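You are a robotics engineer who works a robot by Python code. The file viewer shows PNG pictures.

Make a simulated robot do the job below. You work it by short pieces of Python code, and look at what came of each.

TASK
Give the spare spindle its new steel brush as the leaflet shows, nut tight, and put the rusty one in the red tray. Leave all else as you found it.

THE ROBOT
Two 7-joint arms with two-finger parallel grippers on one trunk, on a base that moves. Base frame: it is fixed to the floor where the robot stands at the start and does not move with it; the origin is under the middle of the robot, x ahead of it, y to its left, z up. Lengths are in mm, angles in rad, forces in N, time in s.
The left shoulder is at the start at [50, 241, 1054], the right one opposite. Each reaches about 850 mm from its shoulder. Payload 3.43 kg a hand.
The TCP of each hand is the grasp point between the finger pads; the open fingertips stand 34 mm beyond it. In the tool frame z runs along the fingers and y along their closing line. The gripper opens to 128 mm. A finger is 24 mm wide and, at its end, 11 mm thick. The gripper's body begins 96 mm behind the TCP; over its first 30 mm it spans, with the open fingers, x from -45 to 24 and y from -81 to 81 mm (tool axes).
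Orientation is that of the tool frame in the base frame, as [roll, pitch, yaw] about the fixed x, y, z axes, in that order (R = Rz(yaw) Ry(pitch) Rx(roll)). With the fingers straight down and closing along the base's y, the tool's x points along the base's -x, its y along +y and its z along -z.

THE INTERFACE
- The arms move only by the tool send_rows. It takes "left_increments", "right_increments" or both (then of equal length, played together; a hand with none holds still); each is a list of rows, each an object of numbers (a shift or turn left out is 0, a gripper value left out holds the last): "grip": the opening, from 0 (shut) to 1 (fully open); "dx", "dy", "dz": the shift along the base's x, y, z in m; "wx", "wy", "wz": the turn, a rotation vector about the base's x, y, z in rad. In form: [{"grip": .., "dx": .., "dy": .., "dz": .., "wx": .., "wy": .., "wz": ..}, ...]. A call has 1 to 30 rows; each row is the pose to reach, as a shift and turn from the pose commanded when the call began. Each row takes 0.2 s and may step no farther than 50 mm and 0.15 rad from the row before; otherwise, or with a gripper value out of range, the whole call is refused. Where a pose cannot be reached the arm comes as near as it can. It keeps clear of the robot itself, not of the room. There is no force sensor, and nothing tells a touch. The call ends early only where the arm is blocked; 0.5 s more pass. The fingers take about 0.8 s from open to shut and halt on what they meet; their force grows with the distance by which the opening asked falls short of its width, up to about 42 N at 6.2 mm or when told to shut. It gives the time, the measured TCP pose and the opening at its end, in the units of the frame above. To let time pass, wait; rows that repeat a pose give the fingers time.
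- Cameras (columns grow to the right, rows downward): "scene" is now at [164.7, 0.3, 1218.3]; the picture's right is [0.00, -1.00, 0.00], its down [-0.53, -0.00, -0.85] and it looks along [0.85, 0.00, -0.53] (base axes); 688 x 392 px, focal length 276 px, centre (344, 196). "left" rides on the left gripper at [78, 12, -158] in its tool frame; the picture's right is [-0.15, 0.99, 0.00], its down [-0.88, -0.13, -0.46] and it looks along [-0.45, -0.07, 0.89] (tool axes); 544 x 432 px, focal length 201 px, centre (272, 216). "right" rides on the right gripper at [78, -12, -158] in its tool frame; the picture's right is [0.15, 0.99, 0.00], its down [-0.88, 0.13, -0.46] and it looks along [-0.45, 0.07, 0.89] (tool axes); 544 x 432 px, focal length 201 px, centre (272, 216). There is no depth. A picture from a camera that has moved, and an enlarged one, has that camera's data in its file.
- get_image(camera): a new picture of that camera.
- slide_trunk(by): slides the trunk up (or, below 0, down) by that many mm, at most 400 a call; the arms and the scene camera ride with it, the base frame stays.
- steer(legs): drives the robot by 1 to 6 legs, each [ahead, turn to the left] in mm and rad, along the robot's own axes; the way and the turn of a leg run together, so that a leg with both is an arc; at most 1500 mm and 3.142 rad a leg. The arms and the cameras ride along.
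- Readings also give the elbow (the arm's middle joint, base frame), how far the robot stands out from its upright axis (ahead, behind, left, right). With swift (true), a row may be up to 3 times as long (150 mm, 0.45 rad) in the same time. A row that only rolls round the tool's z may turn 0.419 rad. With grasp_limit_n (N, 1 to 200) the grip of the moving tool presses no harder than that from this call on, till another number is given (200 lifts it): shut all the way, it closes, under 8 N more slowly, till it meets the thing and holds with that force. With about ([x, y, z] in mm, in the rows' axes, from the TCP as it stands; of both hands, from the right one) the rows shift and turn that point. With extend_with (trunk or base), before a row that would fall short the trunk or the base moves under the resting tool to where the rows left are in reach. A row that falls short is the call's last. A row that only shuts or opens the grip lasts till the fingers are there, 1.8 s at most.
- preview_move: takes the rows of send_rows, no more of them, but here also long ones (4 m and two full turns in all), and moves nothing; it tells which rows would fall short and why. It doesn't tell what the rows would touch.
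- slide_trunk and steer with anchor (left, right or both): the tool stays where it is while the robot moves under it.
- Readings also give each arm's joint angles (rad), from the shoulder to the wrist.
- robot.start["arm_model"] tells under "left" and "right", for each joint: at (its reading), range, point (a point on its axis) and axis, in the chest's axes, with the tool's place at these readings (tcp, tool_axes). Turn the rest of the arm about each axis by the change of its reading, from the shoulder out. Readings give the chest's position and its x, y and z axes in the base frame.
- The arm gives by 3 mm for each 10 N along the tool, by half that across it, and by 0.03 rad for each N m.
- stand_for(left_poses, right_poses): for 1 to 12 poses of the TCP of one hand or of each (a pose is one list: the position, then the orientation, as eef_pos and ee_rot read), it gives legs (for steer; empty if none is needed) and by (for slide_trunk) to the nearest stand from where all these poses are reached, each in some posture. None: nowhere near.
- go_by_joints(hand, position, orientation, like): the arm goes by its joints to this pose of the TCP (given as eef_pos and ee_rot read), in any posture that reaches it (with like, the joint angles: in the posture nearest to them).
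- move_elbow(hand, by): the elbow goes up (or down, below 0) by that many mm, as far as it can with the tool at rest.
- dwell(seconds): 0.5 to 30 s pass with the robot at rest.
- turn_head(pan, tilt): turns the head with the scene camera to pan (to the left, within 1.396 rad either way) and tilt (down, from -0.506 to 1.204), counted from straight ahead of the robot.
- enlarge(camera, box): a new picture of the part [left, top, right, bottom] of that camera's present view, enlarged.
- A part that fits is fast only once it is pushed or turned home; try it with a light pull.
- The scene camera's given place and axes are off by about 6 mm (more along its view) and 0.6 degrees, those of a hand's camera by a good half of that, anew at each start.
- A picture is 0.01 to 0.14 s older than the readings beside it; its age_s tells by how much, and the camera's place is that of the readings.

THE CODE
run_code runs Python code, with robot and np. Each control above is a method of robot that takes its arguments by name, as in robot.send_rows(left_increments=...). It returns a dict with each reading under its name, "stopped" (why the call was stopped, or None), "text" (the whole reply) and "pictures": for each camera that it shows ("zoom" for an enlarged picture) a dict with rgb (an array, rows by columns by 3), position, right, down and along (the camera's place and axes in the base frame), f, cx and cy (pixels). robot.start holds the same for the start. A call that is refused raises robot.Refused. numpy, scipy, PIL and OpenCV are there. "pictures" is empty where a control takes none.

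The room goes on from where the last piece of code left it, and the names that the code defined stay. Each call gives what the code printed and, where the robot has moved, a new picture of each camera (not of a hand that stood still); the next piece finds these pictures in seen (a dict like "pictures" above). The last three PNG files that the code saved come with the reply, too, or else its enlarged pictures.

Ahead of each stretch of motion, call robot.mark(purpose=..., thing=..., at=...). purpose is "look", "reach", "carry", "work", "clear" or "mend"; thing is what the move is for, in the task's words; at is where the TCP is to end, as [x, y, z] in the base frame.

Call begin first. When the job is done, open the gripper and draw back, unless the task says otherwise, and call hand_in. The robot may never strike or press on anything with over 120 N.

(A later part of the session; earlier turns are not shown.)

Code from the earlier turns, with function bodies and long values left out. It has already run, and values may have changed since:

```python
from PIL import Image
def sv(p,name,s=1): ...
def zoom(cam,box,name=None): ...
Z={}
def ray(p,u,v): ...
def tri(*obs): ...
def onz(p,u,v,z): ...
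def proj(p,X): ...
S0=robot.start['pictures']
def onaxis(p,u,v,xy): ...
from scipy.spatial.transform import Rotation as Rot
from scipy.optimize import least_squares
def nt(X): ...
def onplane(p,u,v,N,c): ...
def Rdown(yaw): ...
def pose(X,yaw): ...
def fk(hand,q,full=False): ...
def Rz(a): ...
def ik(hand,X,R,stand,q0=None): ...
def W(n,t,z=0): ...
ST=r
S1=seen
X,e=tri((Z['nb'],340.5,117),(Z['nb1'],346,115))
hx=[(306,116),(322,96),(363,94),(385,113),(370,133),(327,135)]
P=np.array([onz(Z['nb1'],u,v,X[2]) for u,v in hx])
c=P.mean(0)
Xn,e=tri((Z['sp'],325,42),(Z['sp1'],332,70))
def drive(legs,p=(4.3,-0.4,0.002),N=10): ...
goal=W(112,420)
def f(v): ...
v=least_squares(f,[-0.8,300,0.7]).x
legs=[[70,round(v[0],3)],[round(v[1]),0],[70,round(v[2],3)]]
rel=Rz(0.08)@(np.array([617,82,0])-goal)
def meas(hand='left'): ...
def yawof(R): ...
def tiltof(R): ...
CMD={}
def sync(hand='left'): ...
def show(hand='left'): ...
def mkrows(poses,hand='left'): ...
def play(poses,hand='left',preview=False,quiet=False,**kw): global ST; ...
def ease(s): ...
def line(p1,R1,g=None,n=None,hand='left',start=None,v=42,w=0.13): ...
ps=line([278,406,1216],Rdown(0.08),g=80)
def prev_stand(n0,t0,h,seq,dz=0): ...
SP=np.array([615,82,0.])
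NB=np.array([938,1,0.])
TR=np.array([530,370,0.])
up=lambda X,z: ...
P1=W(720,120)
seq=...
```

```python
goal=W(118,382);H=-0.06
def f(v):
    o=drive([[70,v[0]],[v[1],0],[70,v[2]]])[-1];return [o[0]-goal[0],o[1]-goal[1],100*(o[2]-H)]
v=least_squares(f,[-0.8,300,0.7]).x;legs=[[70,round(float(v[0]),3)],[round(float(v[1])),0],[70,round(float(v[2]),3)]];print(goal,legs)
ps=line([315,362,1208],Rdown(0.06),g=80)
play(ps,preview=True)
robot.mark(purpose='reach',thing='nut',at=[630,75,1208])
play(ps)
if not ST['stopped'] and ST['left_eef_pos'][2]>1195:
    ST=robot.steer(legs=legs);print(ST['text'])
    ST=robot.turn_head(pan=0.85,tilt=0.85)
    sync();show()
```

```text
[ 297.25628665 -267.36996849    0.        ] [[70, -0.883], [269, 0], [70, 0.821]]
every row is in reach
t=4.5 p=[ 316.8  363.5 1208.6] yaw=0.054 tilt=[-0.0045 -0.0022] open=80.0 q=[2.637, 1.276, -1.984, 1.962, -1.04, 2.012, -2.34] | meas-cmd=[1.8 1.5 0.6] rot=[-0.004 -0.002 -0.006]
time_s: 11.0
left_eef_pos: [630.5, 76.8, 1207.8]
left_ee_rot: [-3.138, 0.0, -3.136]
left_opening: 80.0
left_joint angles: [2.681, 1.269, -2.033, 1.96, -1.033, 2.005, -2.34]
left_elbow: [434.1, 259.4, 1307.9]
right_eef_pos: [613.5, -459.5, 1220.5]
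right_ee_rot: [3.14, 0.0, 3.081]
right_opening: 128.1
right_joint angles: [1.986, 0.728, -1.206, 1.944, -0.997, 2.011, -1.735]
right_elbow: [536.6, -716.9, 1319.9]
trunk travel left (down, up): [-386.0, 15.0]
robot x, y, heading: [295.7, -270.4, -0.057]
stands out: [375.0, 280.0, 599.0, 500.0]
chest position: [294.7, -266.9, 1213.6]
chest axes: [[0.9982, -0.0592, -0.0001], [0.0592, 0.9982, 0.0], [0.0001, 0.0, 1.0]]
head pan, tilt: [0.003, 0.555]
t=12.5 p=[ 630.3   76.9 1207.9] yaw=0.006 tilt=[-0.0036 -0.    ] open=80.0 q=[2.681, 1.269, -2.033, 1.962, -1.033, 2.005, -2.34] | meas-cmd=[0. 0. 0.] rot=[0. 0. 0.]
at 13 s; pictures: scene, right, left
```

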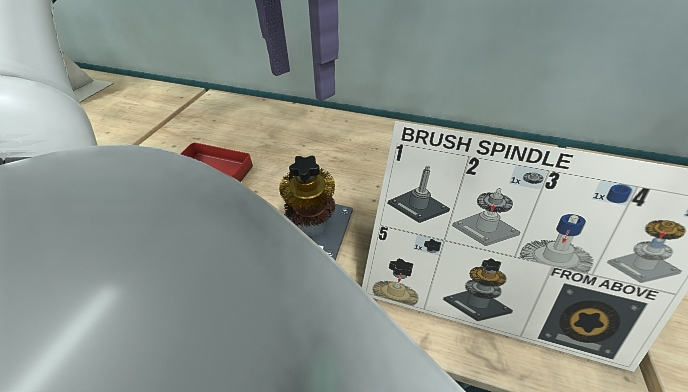

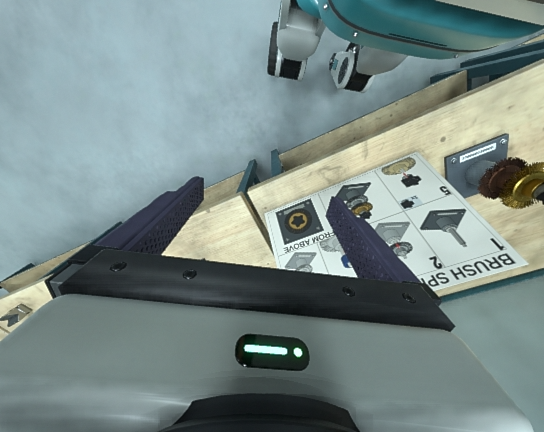

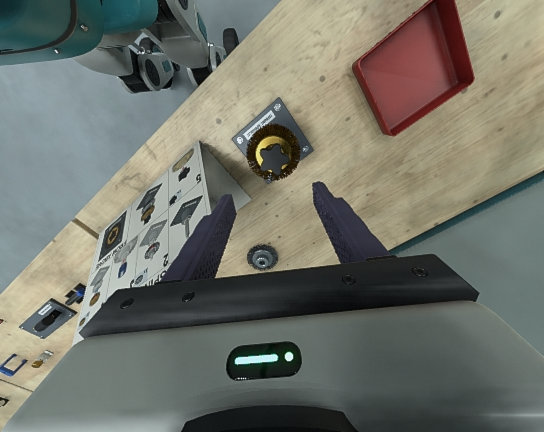

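```python
S2=seen
Z['lf2']=zoom('scene',[430,235,680,380],'a.png')
Z['sp2']=zoom('scene',[255,150,360,250],'b.png')
Z['L2']=zoom('left',[225,92,325,192],'c.png')
Z['L2nb']=zoom('left',[235,235,290,280])
Z['R2']=zoom('right',[440,125,544,215])
```

```text
at 13 s; pictures: a.png, b.png, c.png
```

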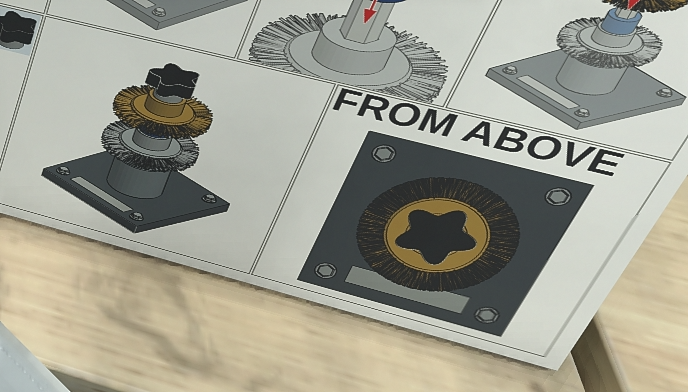

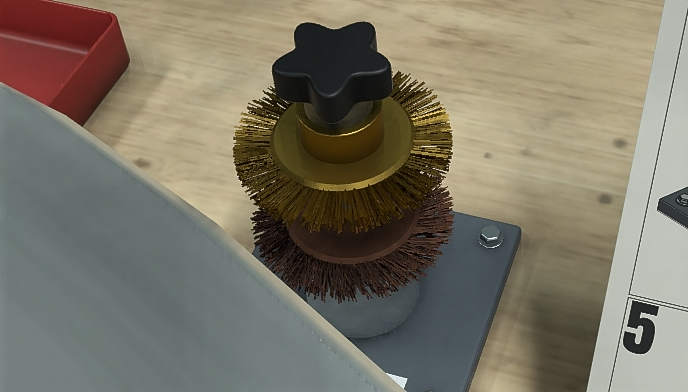

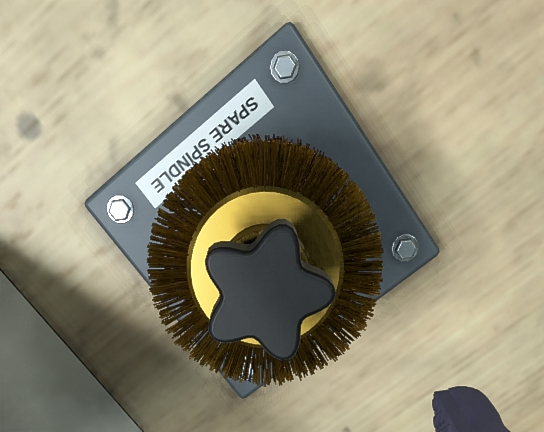

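```python
sv(Z['L2nb'],'a.png');sv(Z['R2'],'b.png')
Z['lf3']=zoom('scene',[385,140,688,290],'c.png')
```

```text
at 13 s; pictures: a.png, b.png, c.png
```

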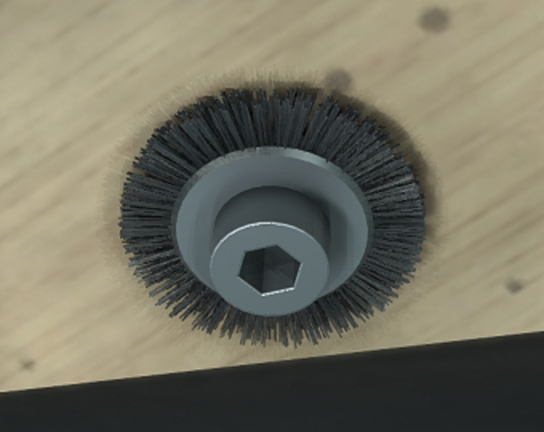

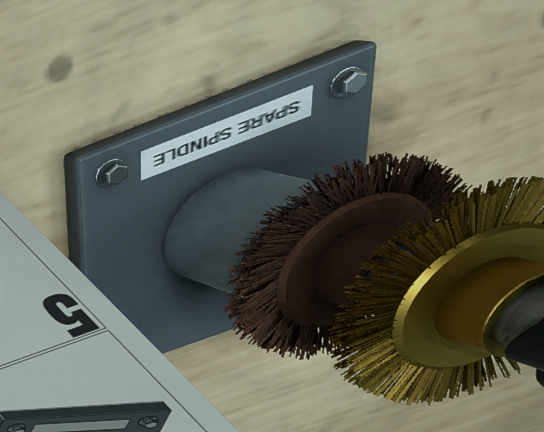

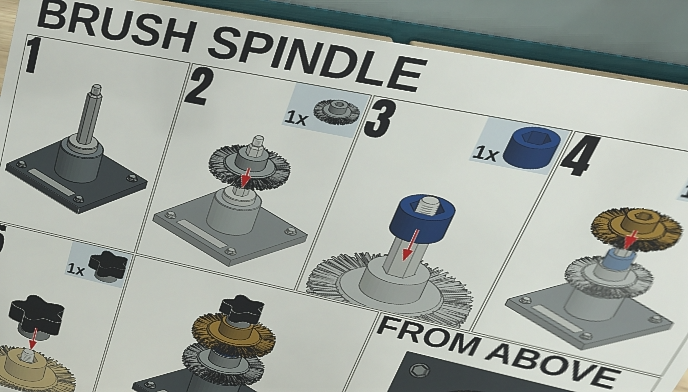

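```python
lob=[(283,225),(333,294),(286,358),(213,334),(208,255)]
print('nut top',tri((Z['L2'],264.6,293.2),(Z['sp2'],333,52)),tri((Z['L2'],264.6,293.2),(Z['sp'],325,42)),tri((Z['L2'],264.6,293.2),(Z['sp1'],332,70)))
P=np.array([onz(Z['L2'],u,v,1040) for u,v in lob]);c=P.mean(0);print(c,np.linalg.norm(P-c,axis=1).round(1),(np.degrees(np.arctan2(*(P-c)[:,1::-1].T))%72).round(1))
print('bolts L-L',tri((Z['L2'],284,66),(Z['ls'],252,106)),tri((Z['L2'],119,208),(Z['ls'],105,228)),tri((Z['L2'],405,248),(Z['ls'],416,260)))
print('bolts L-R',tri((Z['L2'],284,66),(Z['R2'],354,81)),tri((Z['L2'],119,208),(Z['R2'],115,174)))
print('nb',tri((Z['L2nb'],269.5,269),(Z['nb'],340.5,117)),tri((Z['L2nb'],269.5,269),(Z['nb1'],346,115)))
print('table knot',tri((Z['L2nb'],433,19),(Z['nb1'],90,363)),tri((Z['L2'],28,125),(Z['R2'],59,67)),tri((Z['L2'],28,125),(Z['ls'],4,147)))
```

```text
nut top (array([ 620.1,   80. , 1039.7]), [0.1, 0.1]) (array([ 620.3,   80.9, 1038. ]), [1.0, 1.0]) (array([ 620.9,   81.7, 1034. ]), [1.9, 1.9])
[ 620.58311379   79.92925086 1040.        ] [25.3 25.3 25.3 24.4 25. ] [13.  10.3 10.9 11.  11.5]
bolts L-L (array([544.8, 100.8, 871.7]), [0.4, 0.4]) (array([598.9,   4.6, 873.1]), [0.5, 0.5]) (array([641.2, 155.2, 872.8]), [0.7, 0.7])
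bolts L-R (array([545.2, 100.6, 866.2]), [0.8, 0.8]) (array([600.1,   3.1, 866.6]), [1.0, 1.0])
nb (array([ 9.582e+02, -8.000e-01,  8.804e+02]), [1.0, 1.0]) (array([ 9.639e+02, -6.000e-01,  8.722e+02]), [2.8, 2.8])
table knot (array([894.8,  63.1, 841.9]), [3.0, 3.0]) (array([552.9, -38.9, 851.4]), [0.6, 0.6]) (array([553.2, -36.5, 859.1]), [1.0, 1.0])
at 13 s; pictures: none, as the robot has not moved
```

```python
import cv2
def overlay(p,pts,name,s=2,lines=[],col=(255,0,0)):
    im=cv2.resize(p['rgb'],None,fx=s,fy=s,interpolation=cv2.INTER_CUBIC)
    for X in pts:
        u,v=proj(p,X)*s;cv2.drawMarker(im,(int(round(u)),int(round(v))),col,cv2.MARKER_CROSS,10,1)
    for L in lines:
        q=np.array([proj(p,X)*s for X in L]);cv2.polylines(im,[(q*16).round().astype(np.int32)],False,(0,255,0),1,cv2.LINE_AA,4)
    Image.fromarray(im).save(name)
def gam(p,g=0.55):
    q=dict(p);q['rgb']=(255*(p['rgb']/255.)**g).astype(np.uint8);return q
p,R=meas()
Z['f1']=zoom('left',[170,175,260,285]);Z['f2']=zoom('left',[295,165,405,275])
for k,s,nm in [('f1',-1,'a.png'),('f2',1,'b.png')]:
    L=[[p+R@np.array(a) for a in [(12,s*40,-40),(12,s*40,34),(-12,s*40,34),(-12,s*40,-40)]],[p+R@np.array(a) for a in [(12,s*40,34),(12,s*51,34),(12,s*51,0)]]]
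    overlay(gam(Z[k]),[],nm,lines=L)
print(R.T@(Z['f1']['position']-p),R.T@Z['f1']['right'],R.T@Z['f1']['down'],R.T@Z['f1']['along'])
```

```text
[  76.33113444   11.95541648 -159.14397862] [-0.14713392  0.98910418  0.00144651] [-0.88039441 -0.1302653  -0.45613495] [-0.45100705 -0.06832659  0.88995122]
at 13 s; pictures: a.png, b.png
```

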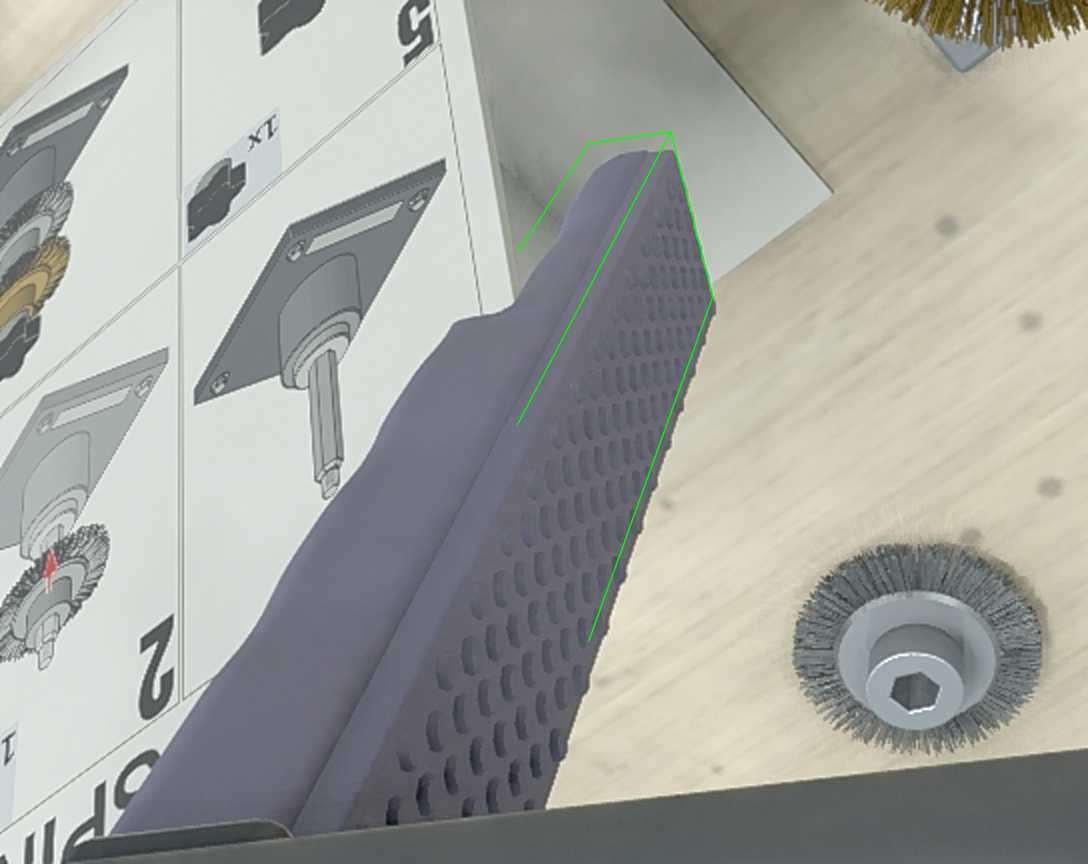

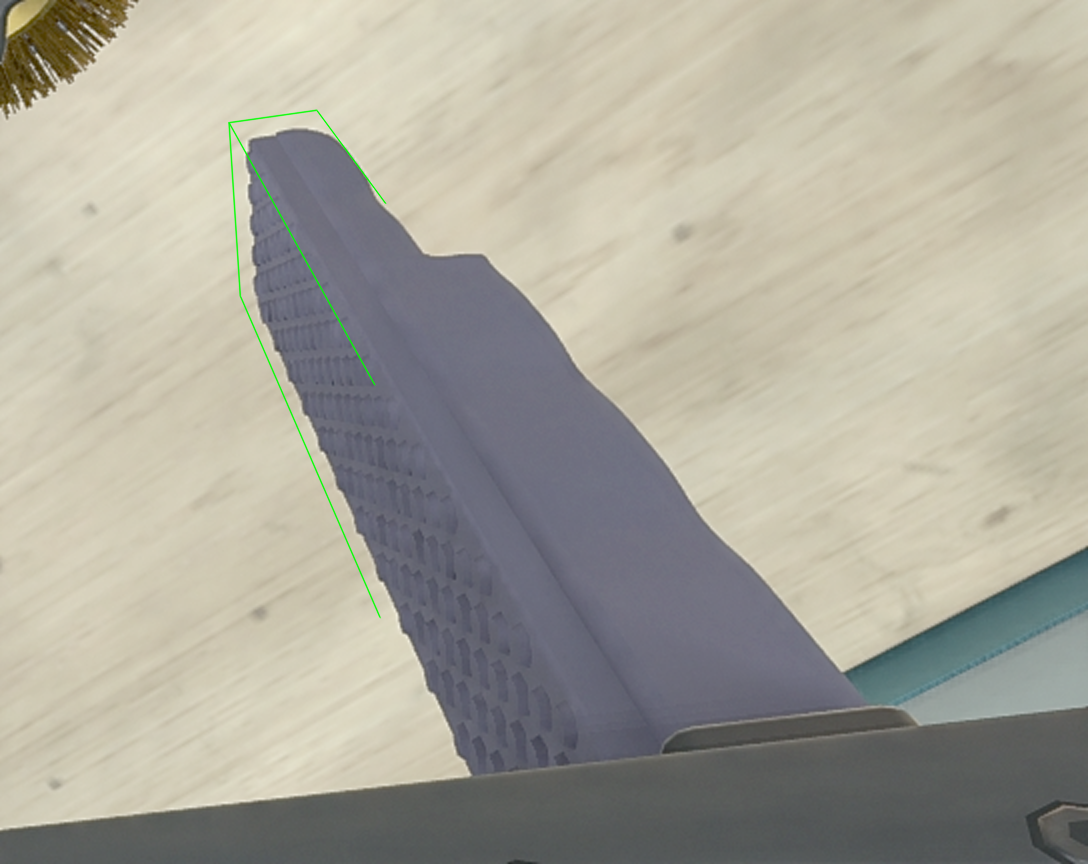

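```python
for S in (S0,S1,S2):
    print({k:S[k]['position'] for k in S})
print(Z['f1']['position'],Z['L2']['position'],Z['f1']['along'],Z['f1']['right'])
r=robot.get_image(camera='left');print(r.keys());print(r['text'])
print(ST['text'])
```

```text
{'scene': array([1.6470e+02, 3.0000e-01, 1.2183e+03]), 'right': array([ 252.4, -183.5, 1218. ]), 'left': array([ 424.3,  266.7, 1175.7])}
{'scene': array([1.649e+02, 3.000e-01, 1.377e+03]), 'right': array([ 253.2, -184.1, 1378.4]), 'left': array([ 424. ,  267.2, 1335.9])}
{'scene': array([ 421.9, -213.7, 1352.5]), 'right': array([ 534.9, -466. , 1380.2]), 'left': array([ 553.9,   89. , 1367. ])}
[ 553.9   89.  1367. ] [ 553.9   89.  1367. ] [ 0.4514 -0.069  -0.8897] [ 0.1416  0.9899 -0.005 ]
dict_keys(['stopped', 'text', 'taken', 'pictures'])
taken
time_s: 12.5
left_eef_pos: [630.3, 76.9, 1207.9]
left_ee_rot: [-3.138, 0.0, -3.136]
left_opening: 80.0
left_joint angles: [2.681, 1.269, -2.033, 1.962, -1.033, 2.005, -2.34]
left_elbow: [434.1, 259.4, 1307.9]
right_eef_pos: [613.6, -459.4, 1220.5]
right_ee_rot: [3.14, 0.0, 3.083]
right_opening: 128.1
right_joint angles: [1.986, 0.728, -1.208, 1.944, -0.998, 2.011, -1.735]
right_elbow: [539.9, -719.0, 1318.8]
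trunk travel left (down, up): [-386.0, 15.0]
robot x, y, heading: [295.8, -270.4, -0.057]
stands out: [375.0, 280.0, 599.0, 500.0]
chest position: [294.7, -266.9, 1213.6]
chest axes: [[0.9983, -0.0588, 0.0], [0.0588, 0.9983, 0.0], [0.0, 0.0, 1.0]]
head pan, tilt: [0.848, 0.85]
at 13 s; pictures: none, as the robot has not moved
```

```python
CAMP=np.array([78,12,-158.]);
def camtool(pc):
    # tool pose from the picture's camera pose
    Rc=np.array([pc['right'],pc['down'],pc['along']]).T
    R=Rc@RC0.T;U,_,Vt=np.linalg.svd(R);R=U@Vt
    return pc['position']-R@CAMP,R
p0=S0['left'];RC0=Rot.from_euler('xyz',robot.start['left_ee_rot']).as_matrix().T@np.array([p0['right'],p0['down'],p0['along']]).T
print(RC0.T.round(4))
CMD['left']=[np.array([631.0,77.2,1208.3]),Rdown(0.003)]
robot.mark(purpose='reach',thing='nut',at=[619,81,1052])
ps=line([618.7,81.1,1052],Rdown(-0.117),g=72,v=32)
play(ps,preview=True)
play(ps)
print(camtool(ST['pictures']['left'])[0])
Z['n1']=zoom('left',[222,150,332,250],'a.png')
Z['sn1']=zoom('scene',[255,130,360,230],'b.png')
```

```text
[[-1.461e-01  9.893e-01  9.000e-04]
 [-8.808e-01 -1.296e-01 -4.554e-01]
 [-4.503e-01 -6.720e-02  8.903e-01]]
every row is in reach
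t=14.3 p=[ 618.9   79.3 1050.6] yaw=-0.117 tilt=[-0.0047 -0.0005] open=72.1 q=[2.4, 1.548, -2.124, 2.276, -1.374, 1.766, -2.457] | meas-cmd=[ 0.2 -1.8 -1.4] rot=[-0.005 -0.     0.   ]
Traceback (most recent call last):
  File "code20", line 15, in <module>
    print(camtool(ST['pictures']['left'])[0])
                  ~~~~~~~~~~~~~~^^^^^^^^
KeyError: 'left'
at 14 s; pictures: scene, left
```

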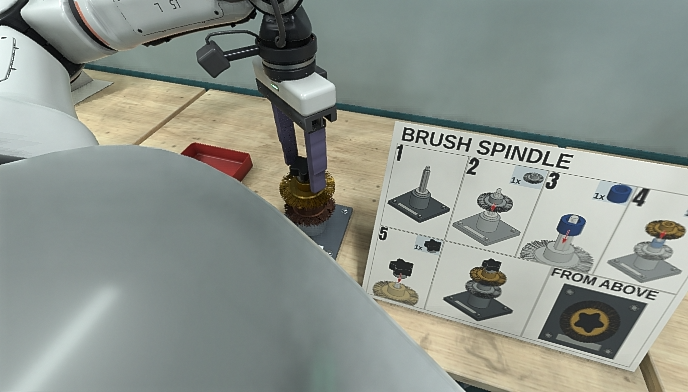

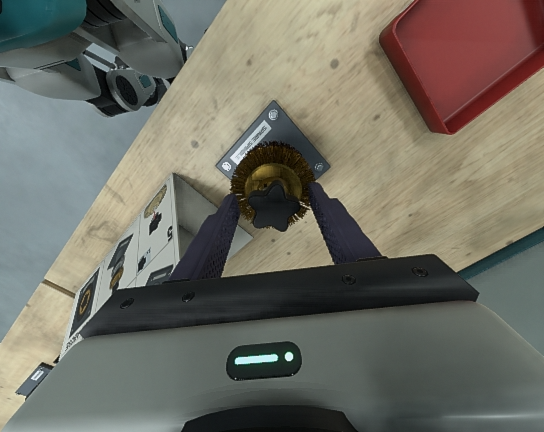

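```python
Z['n1']=zoom('left',[222,160,332,250])
pc,Rc=camtool(Z['n1']);print(pc,yawof(Rc),tiltof(Rc))
def circ(c,r,n=48): return [np.array(c)+r*np.array([np.cos(a),np.sin(a),0]) for a in np.linspace(0,2*np.pi,n+1)]
overlay(gam(Z['n1']),[[620.3,80,1040]],'a.png',lines=[circ([620.3,80,1040],25)])
Z['sn1']=zoom('scene',[255,130,360,230],'b.png')
```

```text
[ 619.10001036   80.63238878 1051.66641617] -0.11640500745518291 [-0.0025  0.0011  0.    ]
at 14 s; pictures: a.png, b.png
```

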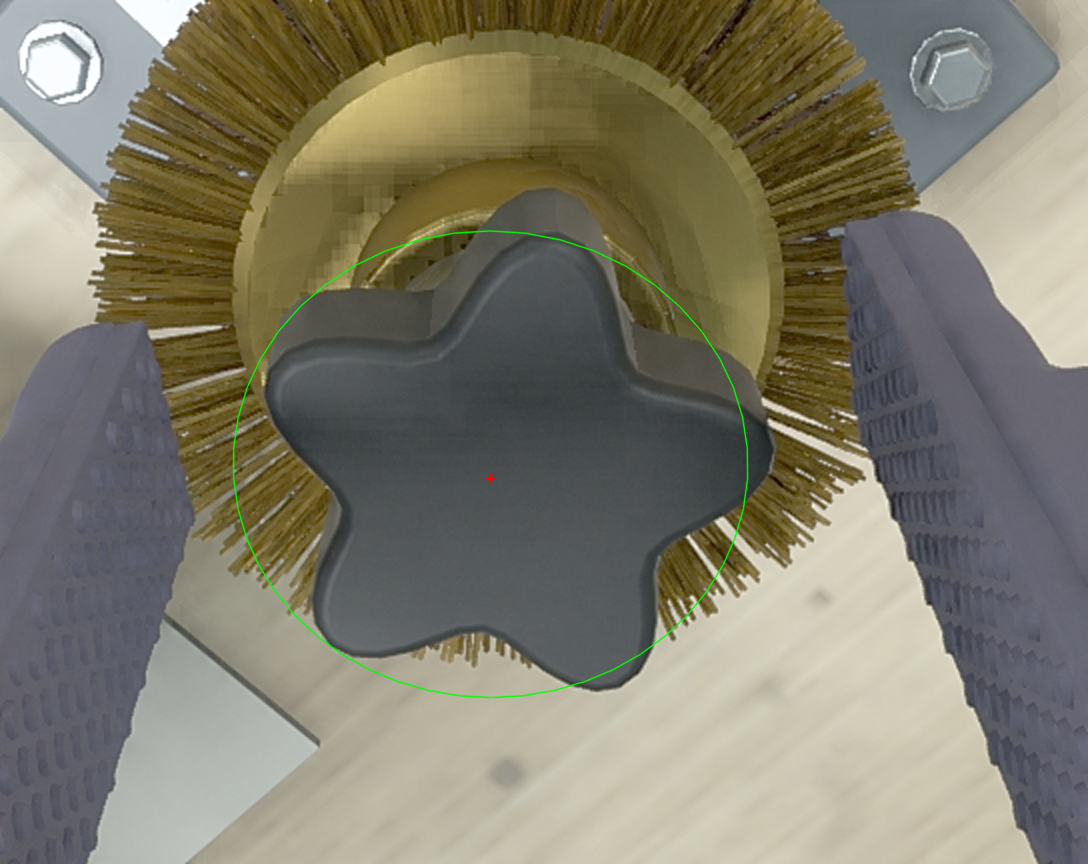

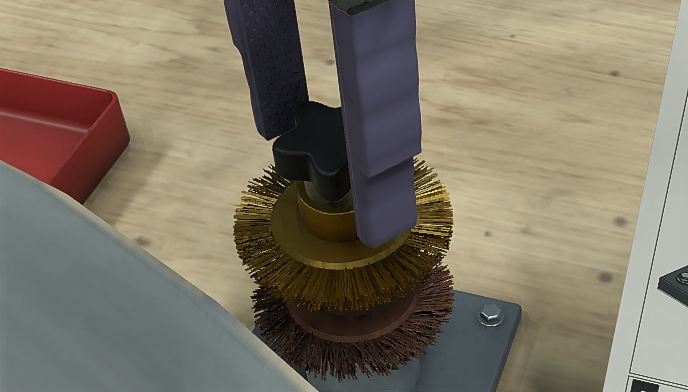

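```python
def tcam(p,d=None):
    q=dict(p);d=DC if d is None else d
    q['right'],q['down'],q['along']=RC0[:,0],RC0[:,1],RC0[:,2];q['position']=CAMP+d;return q
DC=np.zeros(3)
obs=[('f1',(673,152),(12,-40)),('f1',(715,310),(-12,-40)),('f2',(249,141),(12,40)),('f2',(258,303),(-12,40)),
     ('n1',(146,324),(12,-36.05)),('n1',(194,522),(-12,-36.05)),('n1',(845,226),(12,36.05)),('n1',(860,430),(-12,36.05))]
def f(v):
    out=[]
    for k,uv,(x,y) in obs:
        c=tcam(Z[k],RC0@np.array([v[0],v[1],0]));out+=list((proj(c,[x*v[2],y+np.sign(y)*v[3],34])-np.array(uv)/2)/c['f']*205)
    return out
s=least_squares(f,[0,0,1,0]);print(s.x,np.round(s.fun,2))
DC=RC0@np.array([s.x[0],s.x[1],0]);print(DC)
tips=np.array([(552,233),(773,445),(610,688),(330,645),(268,380)])/2
for z in (10,12,14):
    P=np.array([onz(tcam(Z['n1']),u,v,z) for u,v in tips]);c=P.mean(0);print(z,c.round(1),np.linalg.norm(P-c,axis=1).round(1),(np.degrees(np.arctan2(*(P-c)[:,1::-1].T))%72).round(1))
def wcam(p,d=None):
    q=dict(p);d=DC if d is None else d;_,R=camtool(p);q['position']=p['position']+R@d;return q
uv=proj(tcam(Z['n1']),c)
print(tri((wcam(Z['n1']),*uv),(wcam(Z['L2']),264.6,293.2)))
print(tri((wcam(Z['n1']),*uv),(wcam(Z['L2']),264.6,293.2),(Z['sp2'],333,52)))
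```

```text
[-1.46161588  0.02560212  0.96474383  0.99483437] [ 0.23 -0.06 -0.01 -0.05 -0.02  0.02  0.07  0.62 -0.12  0.02 -0.18 -0.44
  0.07 -0.01 -0.06 -0.11]
[ 0.1909546  -1.44924902 -0.01302188]
10 [-1.4 -0.3 10. ] [25.7 25.8 25.2 25.1 25. ] [17.5 16.8 19.5 17.3 16.5]
12 [-2.3 -0.5 12. ] [26.  26.1 25.5 25.4 25.3] [17.5 16.8 19.5 17.3 16.5]
14 [-3.3 -0.6 14. ] [26.3 26.4 25.8 25.7 25.6] [17.5 16.8 19.5 17.3 16.5]
(array([ 619.8,   79.4, 1042.3]), [0.9, 0.9])
(array([ 620.1,   79.3, 1040.6]), [1.0, 0.8, 0.5])
at 14 s; pictures: none, as the robot has not moved
```

```python
YAW=-0.117
AX=np.array([620.3,80.5,0.]);OFF=np.array([0,-1.8,0.])
def at(yaw,z,off=None,ax=None):
    off=OFF if off is None else off;ax=AX if ax is None else ax
    R=Rdown(yaw);p=ax-R@np.array([off[0],off[1],0]);return np.array([p[0],p[1],z]),R
robot.mark(purpose='reach',thing='nut',at=[620,82,1052])
play([(*at(YAW,1052),56),(*at(YAW,1052),0),(*at(YAW,1052),0),(*at(YAW,1052),0)])
def look(name='a.png',box=[222,160,332,250]):
    z=zoom('left',box);pc,Rc=camtool(z);print('cam-cmd',(pc-CMD['left'][0]).round(1),Rot.from_matrix(Rc@CMD['left'][1].T).as_rotvec().round(4))
    if name: sv(gam(z),name,2)
    return z
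Z['n2']=look(None)
robot.mark(purpose='work',thing='nut',at=[620,82,1052])
ys=YAW+np.array([0.08,0.2,0.34,0.48,0.62,0.76,0.88,0.96,1.0])
play([(*at(y,1052+0.3*(y-YAW)),0) for y in ys]);YAW=ys[-1]
Z['n3']=look()
Z['sn3']=zoom('scene',[255,130,360,230],'b.png')
```

```text
t=15.5 p=[ 619.9   80.8 1052.2] yaw=-0.117 tilt=[-0.0047 -0.0005] open=47.4 q=[2.398, 1.548, -2.124, 2.269, -1.375, 1.766, -2.464] | meas-cmd=[-0.6 -1.5  0.2] rot=[-0.005 -0.     0.   ]
cam-cmd [-1.2 -2.4  0.5] [-0.0034 -0.0002 -0.0012]
t=17.6 p=[ 618.9   79.5 1051.5] yaw=0.883 tilt=[-0.0016 -0.002 ] open=47.4 q=[2.318, 1.552, -2.04, 2.276, -1.377, 1.768, -1.459] | meas-cmd=[-0.  -2.1 -0.8] rot=[-0.002 -0.002 -0.   ]
cam-cmd [ 0.3 -1.8 -0. ] [-0.0026 -0.0018 -0.0037]
at 18 s; pictures: scene, left, a.png, b.png
```

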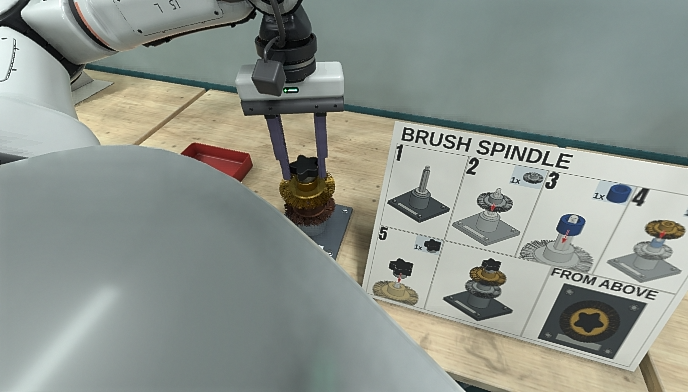

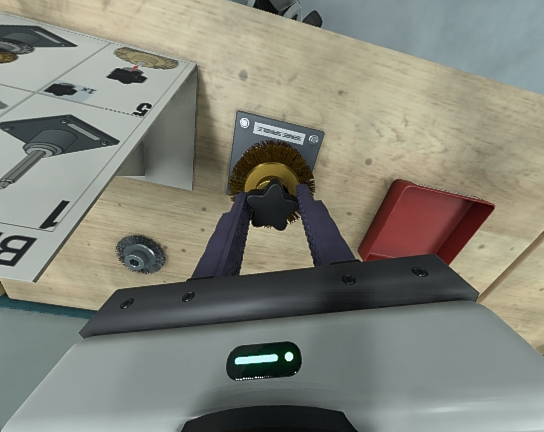

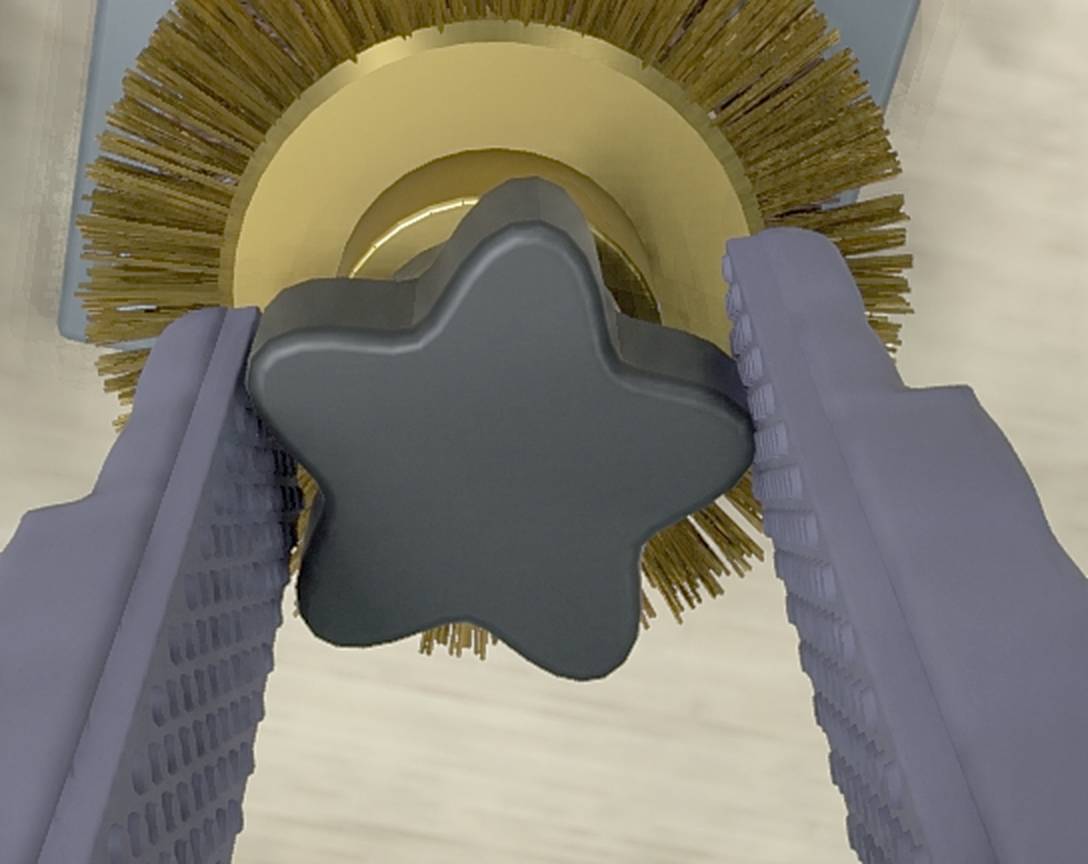

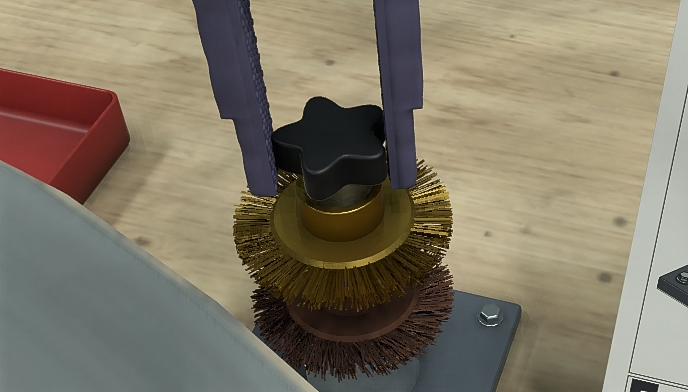

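```python
d=np.abs(Z['sn3']['rgb'].astype(int)-Z['sn1']['rgb'].astype(int)).mean(2)
print('bristle diff',d[260:370,270:440].mean(), 'table diff',d[50:150,480:600].mean())
AX=np.array([620.2,79.0,0])
def screwrows(y0,y1,z0,z1,g=0,step=0.36):
    D=y1-y0;n=int(np.ceil(abs(D)/step))+2
    w=np.ones(n);w[0]=w[-1]=0.35;w[1]=w[-2]=0.7;s=np.cumsum(w)/w.sum()
    return [(*at(y0+D*a,z0+(z1-z0)*a),g) for a in s]
ZC=1052.3
ps=screwrows(YAW,YAW+4.3,ZC,ZC+1.4)
try:
    play(ps)
except robot.Refused as e:
    print('refused',e)
else:
    YAW+=4.3;ZC+=1.4
    Z['n4']=look()
    Z['sn4']=zoom('scene',[255,130,360,230],'b.png')
```

```text
bristle diff 6.237771836007131 table diff 1.2888055555555555
t=20.8 p=[ 621.    81.1 1054. ] yaw=-1.095 tilt=[0.0006 0.0055] open=47.4 q=[2.025, 1.543, -1.763, 2.267, -1.389, 1.765, 2.847] | meas-cmd=[-0.8  1.3  0.3] rot=[0.001 0.005 0.006]
cam-cmd [-0.2  0.5  0.1] [-0.0013  0.001   0.0057]
at 21 s; pictures: scene, left, a.png, b.png
```

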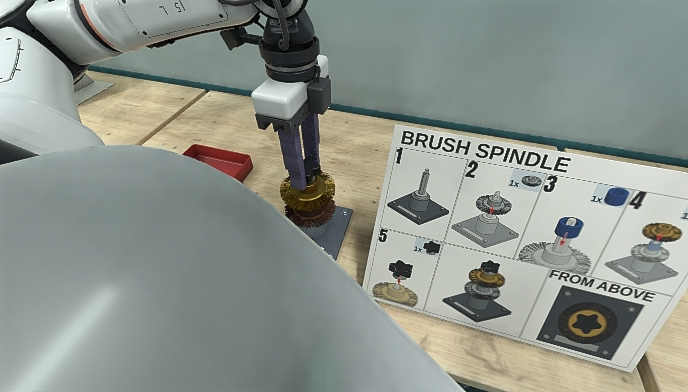

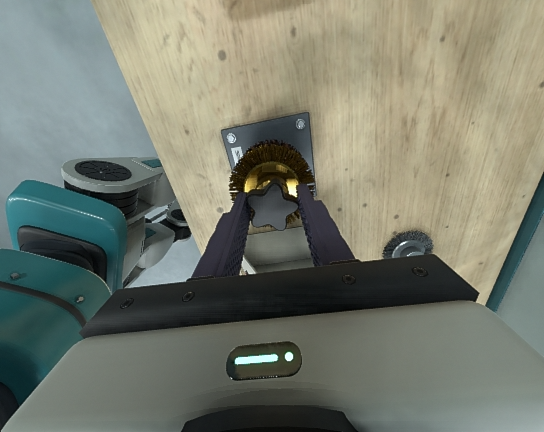

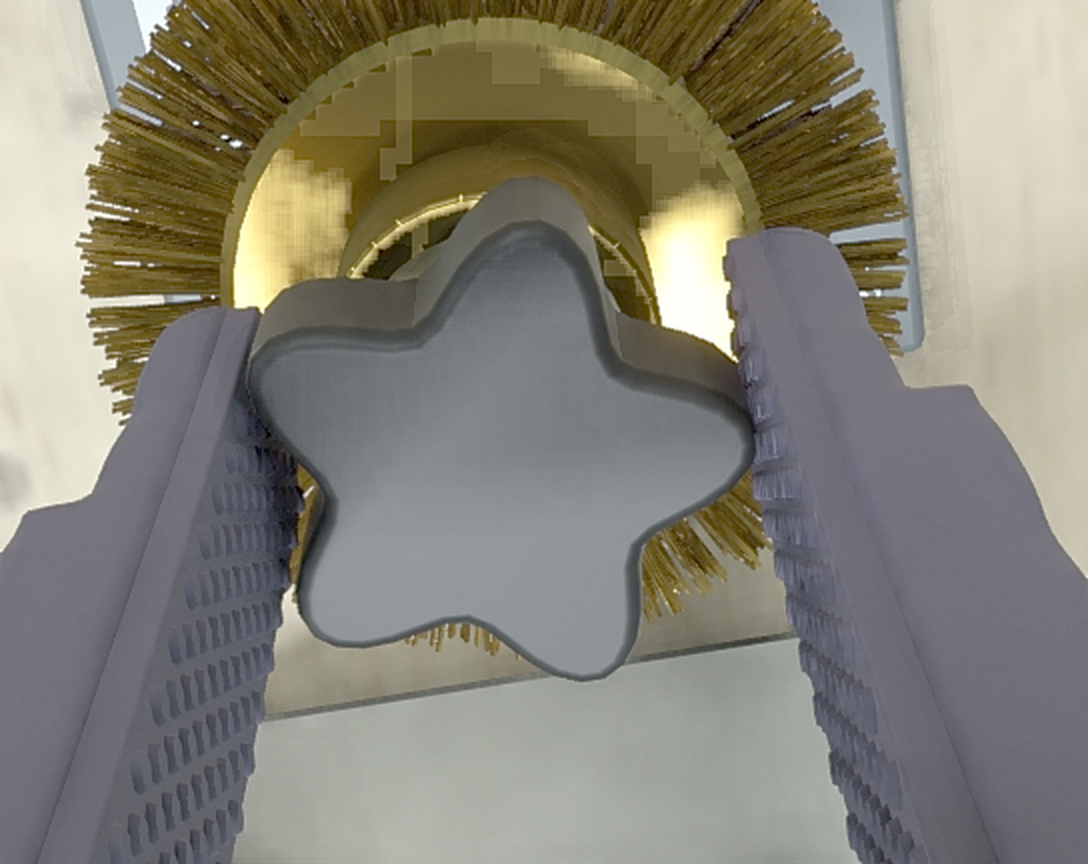

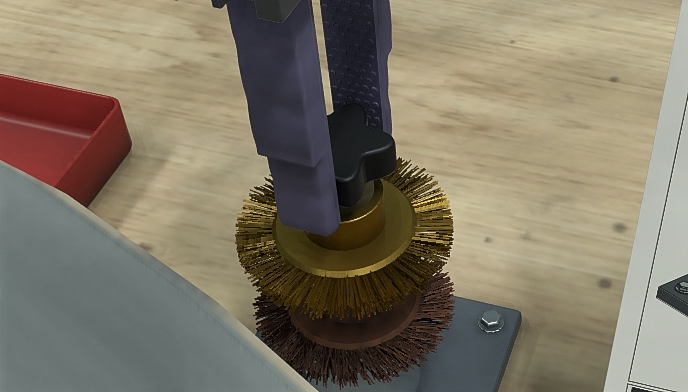

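```python
TURNED=5.3
STK=9*np.pi/5
def regrip(dy,znew):
    global YAW,OFF,ZC
    o0=OFF.copy();o1=OFF*(-1 if round(abs(dy)/(np.pi/5))%2 else 1)
    ps=[(*CMD['left'],64)]
    n=int(np.ceil(abs(dy)/0.40))+1;w=np.ones(n);w[0]=w[-1]=0.5;s=np.cumsum(w)/w.sum()
    ps+=[(*at(YAW+dy*a,ZC+(znew-ZC)*a,o0+(o1-o0)*a),64) for a in s]
    OFF=o1;YAW+=dy;ZC=znew
    ps+=[(*at(YAW,ZC),56),(*at(YAW,ZC),0)]
    return ps
AX=np.array([620.0,79.6,0])
play(regrip(-STK,ZC))
Z['n5']=look(None)
ps=screwrows(YAW,YAW+STK,ZC,ZC+1.8+2.5,step=0.39)
play(ps);YAW+=STK;ZC+=4.3;TURNED+=STK
Z['n6']=look()
Z['sn6']=zoom('scene',[255,130,360,230],'b.png')
```

```text
t=26.5 p=[ 620.4   77.7 1054.1] yaw=-0.468 tilt=[-0.0036  0.003 ] open=47.4 q=[1.674, 1.545, -1.403, 2.276, -1.388, 1.772, -2.801] | meas-cmd=[ 1.2 -0.3  0.4] rot=[-0.004  0.003  0.004]
cam-cmd [ 0.6 -0.2 -0.2] [-0.0034  0.0019  0.0024]
t=30.3 p=[ 619.1   79.9 1057.3] yaw=-1.100 tilt=[-0.0021  0.0041] open=47.4 q=[1.429, 1.543, -1.148, 2.276, -1.386, 1.787, 2.854] | meas-cmd=[ 0.7  1.1 -0.7] rot=[-0.002  0.004  0.001]
cam-cmd [-0.5  0.  -2.4] [-0.0026  0.0031 -0.001 ]
at 30 s; pictures: scene, a.png, b.png
```

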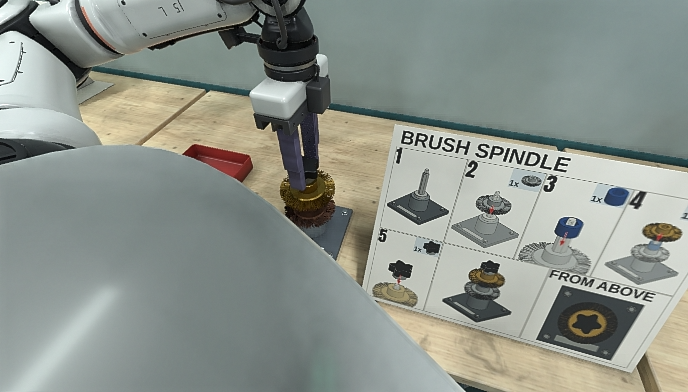

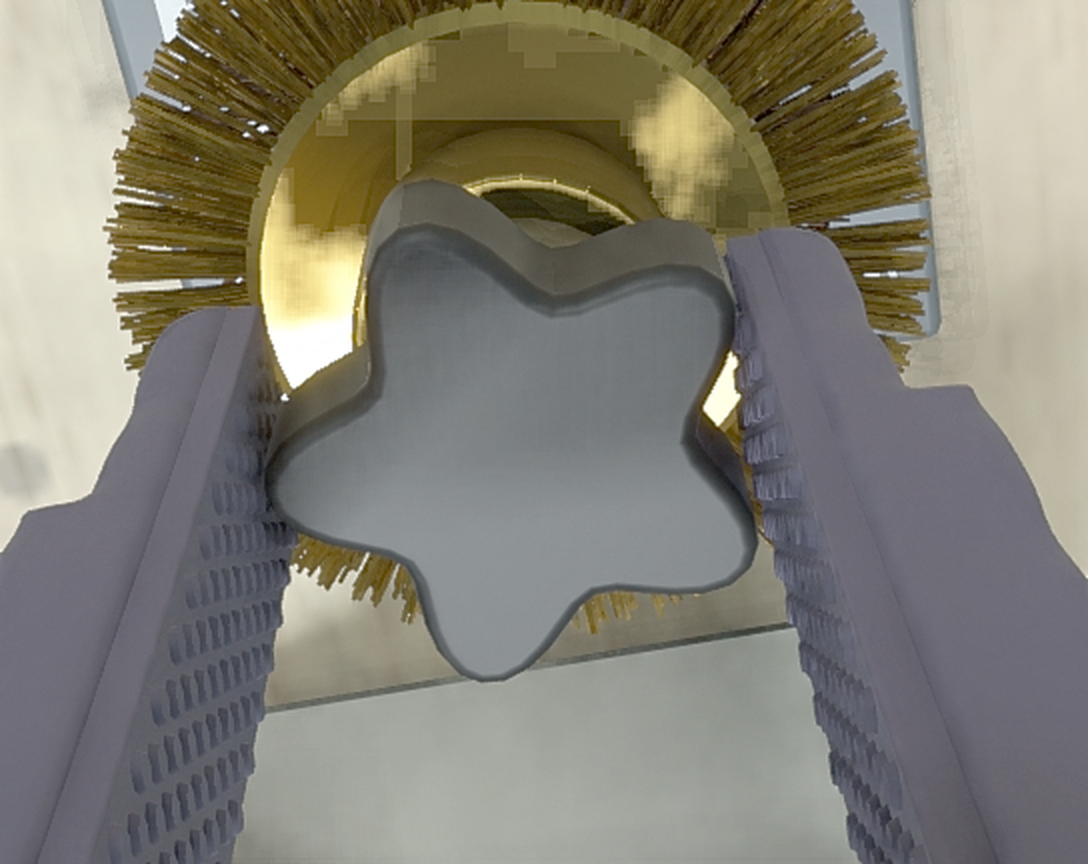

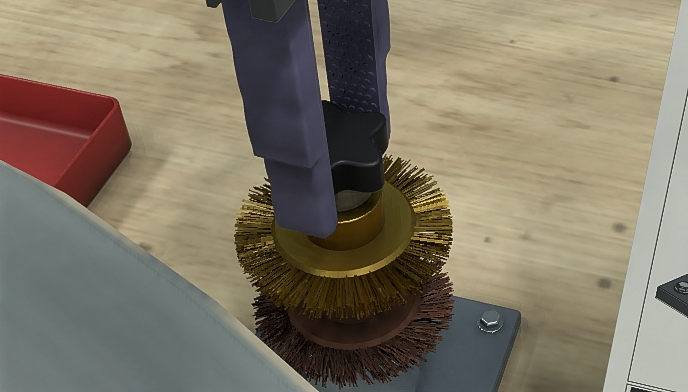

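```python
def gray(p): return cv2.cvtColor(p['rgb'],cv2.COLOR_RGB2GRAY)
def bristle_pose(pa,pb,ztool=62):
    ga,gb=gray(pa),gray(pb)
    hsv=cv2.cvtColor(pa['rgb'],cv2.COLOR_RGB2HSV);ca=tcam(pa)
    pts=cv2.goodFeaturesToTrack(ga,1500,0.005,4)[:,0]
    X=np.array([onz(ca,u,v,ztool) for u,v in pts]);r=np.hypot(X[:,0],X[:,1])
    ok=(r>35)&(r<50)&(hsv[pts[:,1].astype(int),pts[:,0].astype(int),1]>130)
    pts=pts[ok];X=X[ok]
    p1,st,er=cv2.calcOpticalFlowPyrLK(ga,gb,pts.reshape(-1,1,2),None,winSize=(21,21),maxLevel=3);p1=p1[:,0]
    cb=tcam(pb)
    def f(v):
        Y=X@Rz(v[3]).T+v[:3];return (np.array([proj(cb,y) for y in Y])-p1).ravel()
    s=least_squares(f,np.zeros(4),loss='cauchy',f_scale=0.5);return s.x.round(3),len(X),np.median(np.abs(s.fun)).round(2)
print(bristle_pose(Z['n4'],Z['n6'],66))
Z['sg']=zoom('scene',[280,160,335,205]);sv(gam(Z['sg']),'a.png')
```

```text
(array([-0.037,  2.593,  1.814,  0.021]), 112, np.float64(12.92))
at 30 s; pictures: a.png
```

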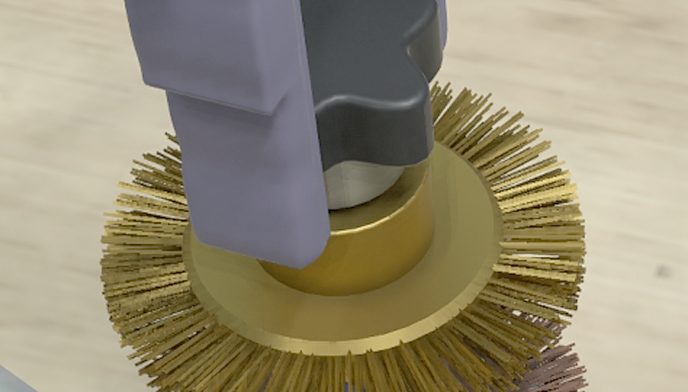

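```python
AX=np.array([620.2,79.7,0])
play(regrip(-STK,1056.0))
Z['n7']=look(None)
ps=screwrows(YAW,YAW+STK,ZC,ZC+2+4,step=0.39)
play(ps);YAW+=STK;ZC+=6;TURNED+=STK
Z['n8']=look()
Z['sg8']=zoom('scene',[280,160,335,205]);sv(gam(Z['sg8']),'b.png')
```

```text
t=35.8 p=[ 620.9   81.9 1056.9] yaw=-0.469 tilt=[-0.0041  0.0021] open=47.4 q=[1.206, 1.545, -0.923, 2.265, -1.389, 1.791, -2.813] | meas-cmd=[-0.1  0.6  0.9] rot=[-0.004  0.002  0.003]
cam-cmd [-0.2 -0.1 -0.6] [-0.0043 -0.0001  0.0028]
t=39.6 p=[ 622.2   80.5 1057.2] yaw=-1.097 tilt=[-0.0052  0.0036] open=47.4 q=[1.084, 1.527, -0.787, 2.262, -1.389, 1.812, 2.852] | meas-cmd=[ 0.4 -0.  -4.8] rot=[-0.005  0.004  0.004]
cam-cmd [ 0.3  0.6 -5.4] [-0.004   0.0032  0.0053]
at 40 s; pictures: scene, a.png, b.png
```

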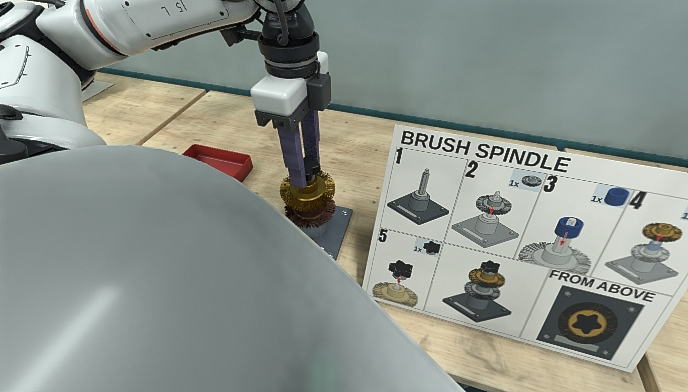

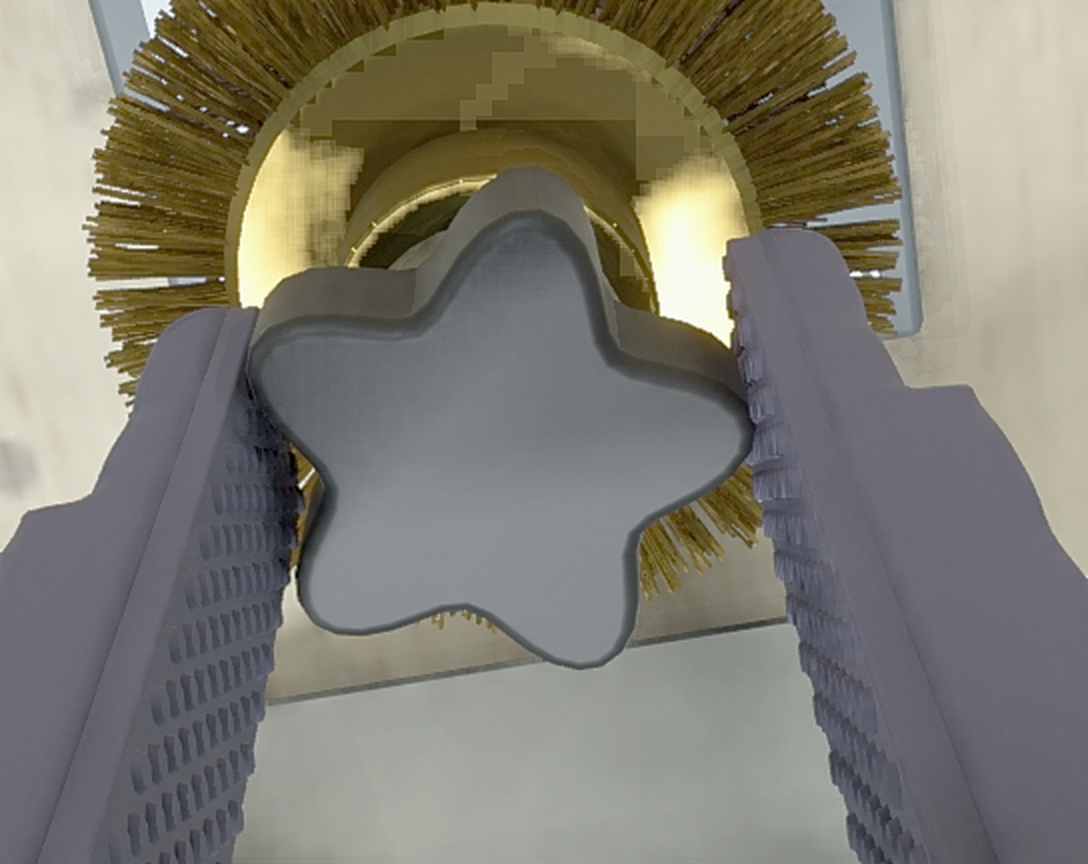

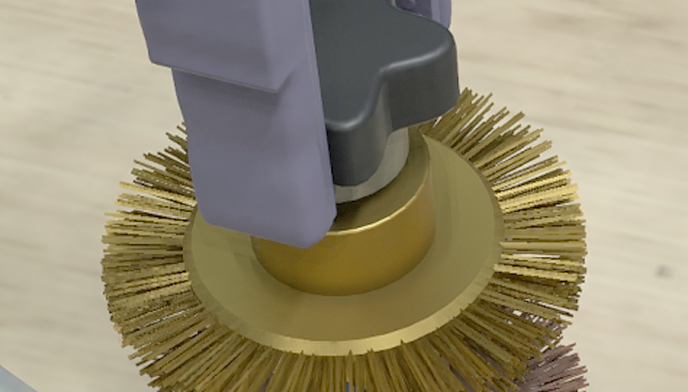

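```python
def dev():
    z=robot.get_image(camera='left')['pictures']['left'];pc,Rc=camtool(z);p,R=meas()
    d=(pc+p)/2-CMD['left'][0];w=(Rot.from_matrix(Rc@CMD['left'][1].T).as_rotvec()+Rot.from_matrix(R@CMD['left'][1].T).as_rotvec())/2
    print('  dev',d.round(1),w.round(4));return d,w
def znut(t): return 1052.3+1.5*t/(2*np.pi)
for k in range(2):
    play(regrip(-STK,znut(TURNED)))
    ps=screwrows(YAW,YAW+STK,ZC,znut(TURNED+STK)+3.5,step=0.39)
    play(ps);YAW+=STK;TURNED+=STK;ZC=znut(TURNED)+3.5
    d,w=dev();print('turns',TURNED/2/np.pi)
    if d[2]>-1.7: print('free?');break
Z['n9']=look()
Z['sg9']=zoom('scene',[280,160,335,205]);sv(gam(Z['sg9']),'b.png')
```

```text
t=45.1 p=[ 619.8   77.5 1056.1] yaw=-0.468 tilt=[-0.0059  0.0007] open=47.4 q=[0.923, 1.527, -0.627, 2.271, -1.391, 1.81, -2.796] | meas-cmd=[ 0.4 -0.6 -0.2] rot=[-0.006  0.001  0.004]
t=49.1 p=[ 618.7   79.8 1058.1] yaw=-1.094 tilt=[-0.0044  0.0063] open=47.4 q=[0.881, 1.52, -0.574, 2.271, -1.388, 1.826, 2.864] | meas-cmd=[ 0.1  0.9 -3. ] rot=[-0.004  0.006  0.007]
  dev [ 0.7  0.2 -3.2] [-0.0041  0.0043  0.0059]
turns 3.5435211983870456
t=54.5 p=[ 620.8   81.4 1056.9] yaw=-0.472 tilt=[-0.0036  0.0052] open=47.4 q=[0.744, 1.52, -0.454, 2.265, -1.405, 1.817, -2.81] | meas-cmd=[-0.2  0.1 -0.7] rot=[-0.004  0.005  0.   ]
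t=58.3 p=[ 621.9   79.5 1060. ] yaw=-1.100 tilt=[-0.0003  0.005 ] open=47.4 q=[0.768, 1.503, -0.466, 2.264, -1.407, 1.838, 2.857] | meas-cmd=[ 0.1 -1.  -2.5] rot=[-0.     0.005  0.001]
  dev [ 0.  -0.9 -2.5] [-0.0017  0.005   0.0009]
turns 4.443521198387045
cam-cmd [-0.  -0.9 -2.4] [-0.0032  0.0049  0.0012]
at 58 s; pictures: scene, a.png, b.png
```

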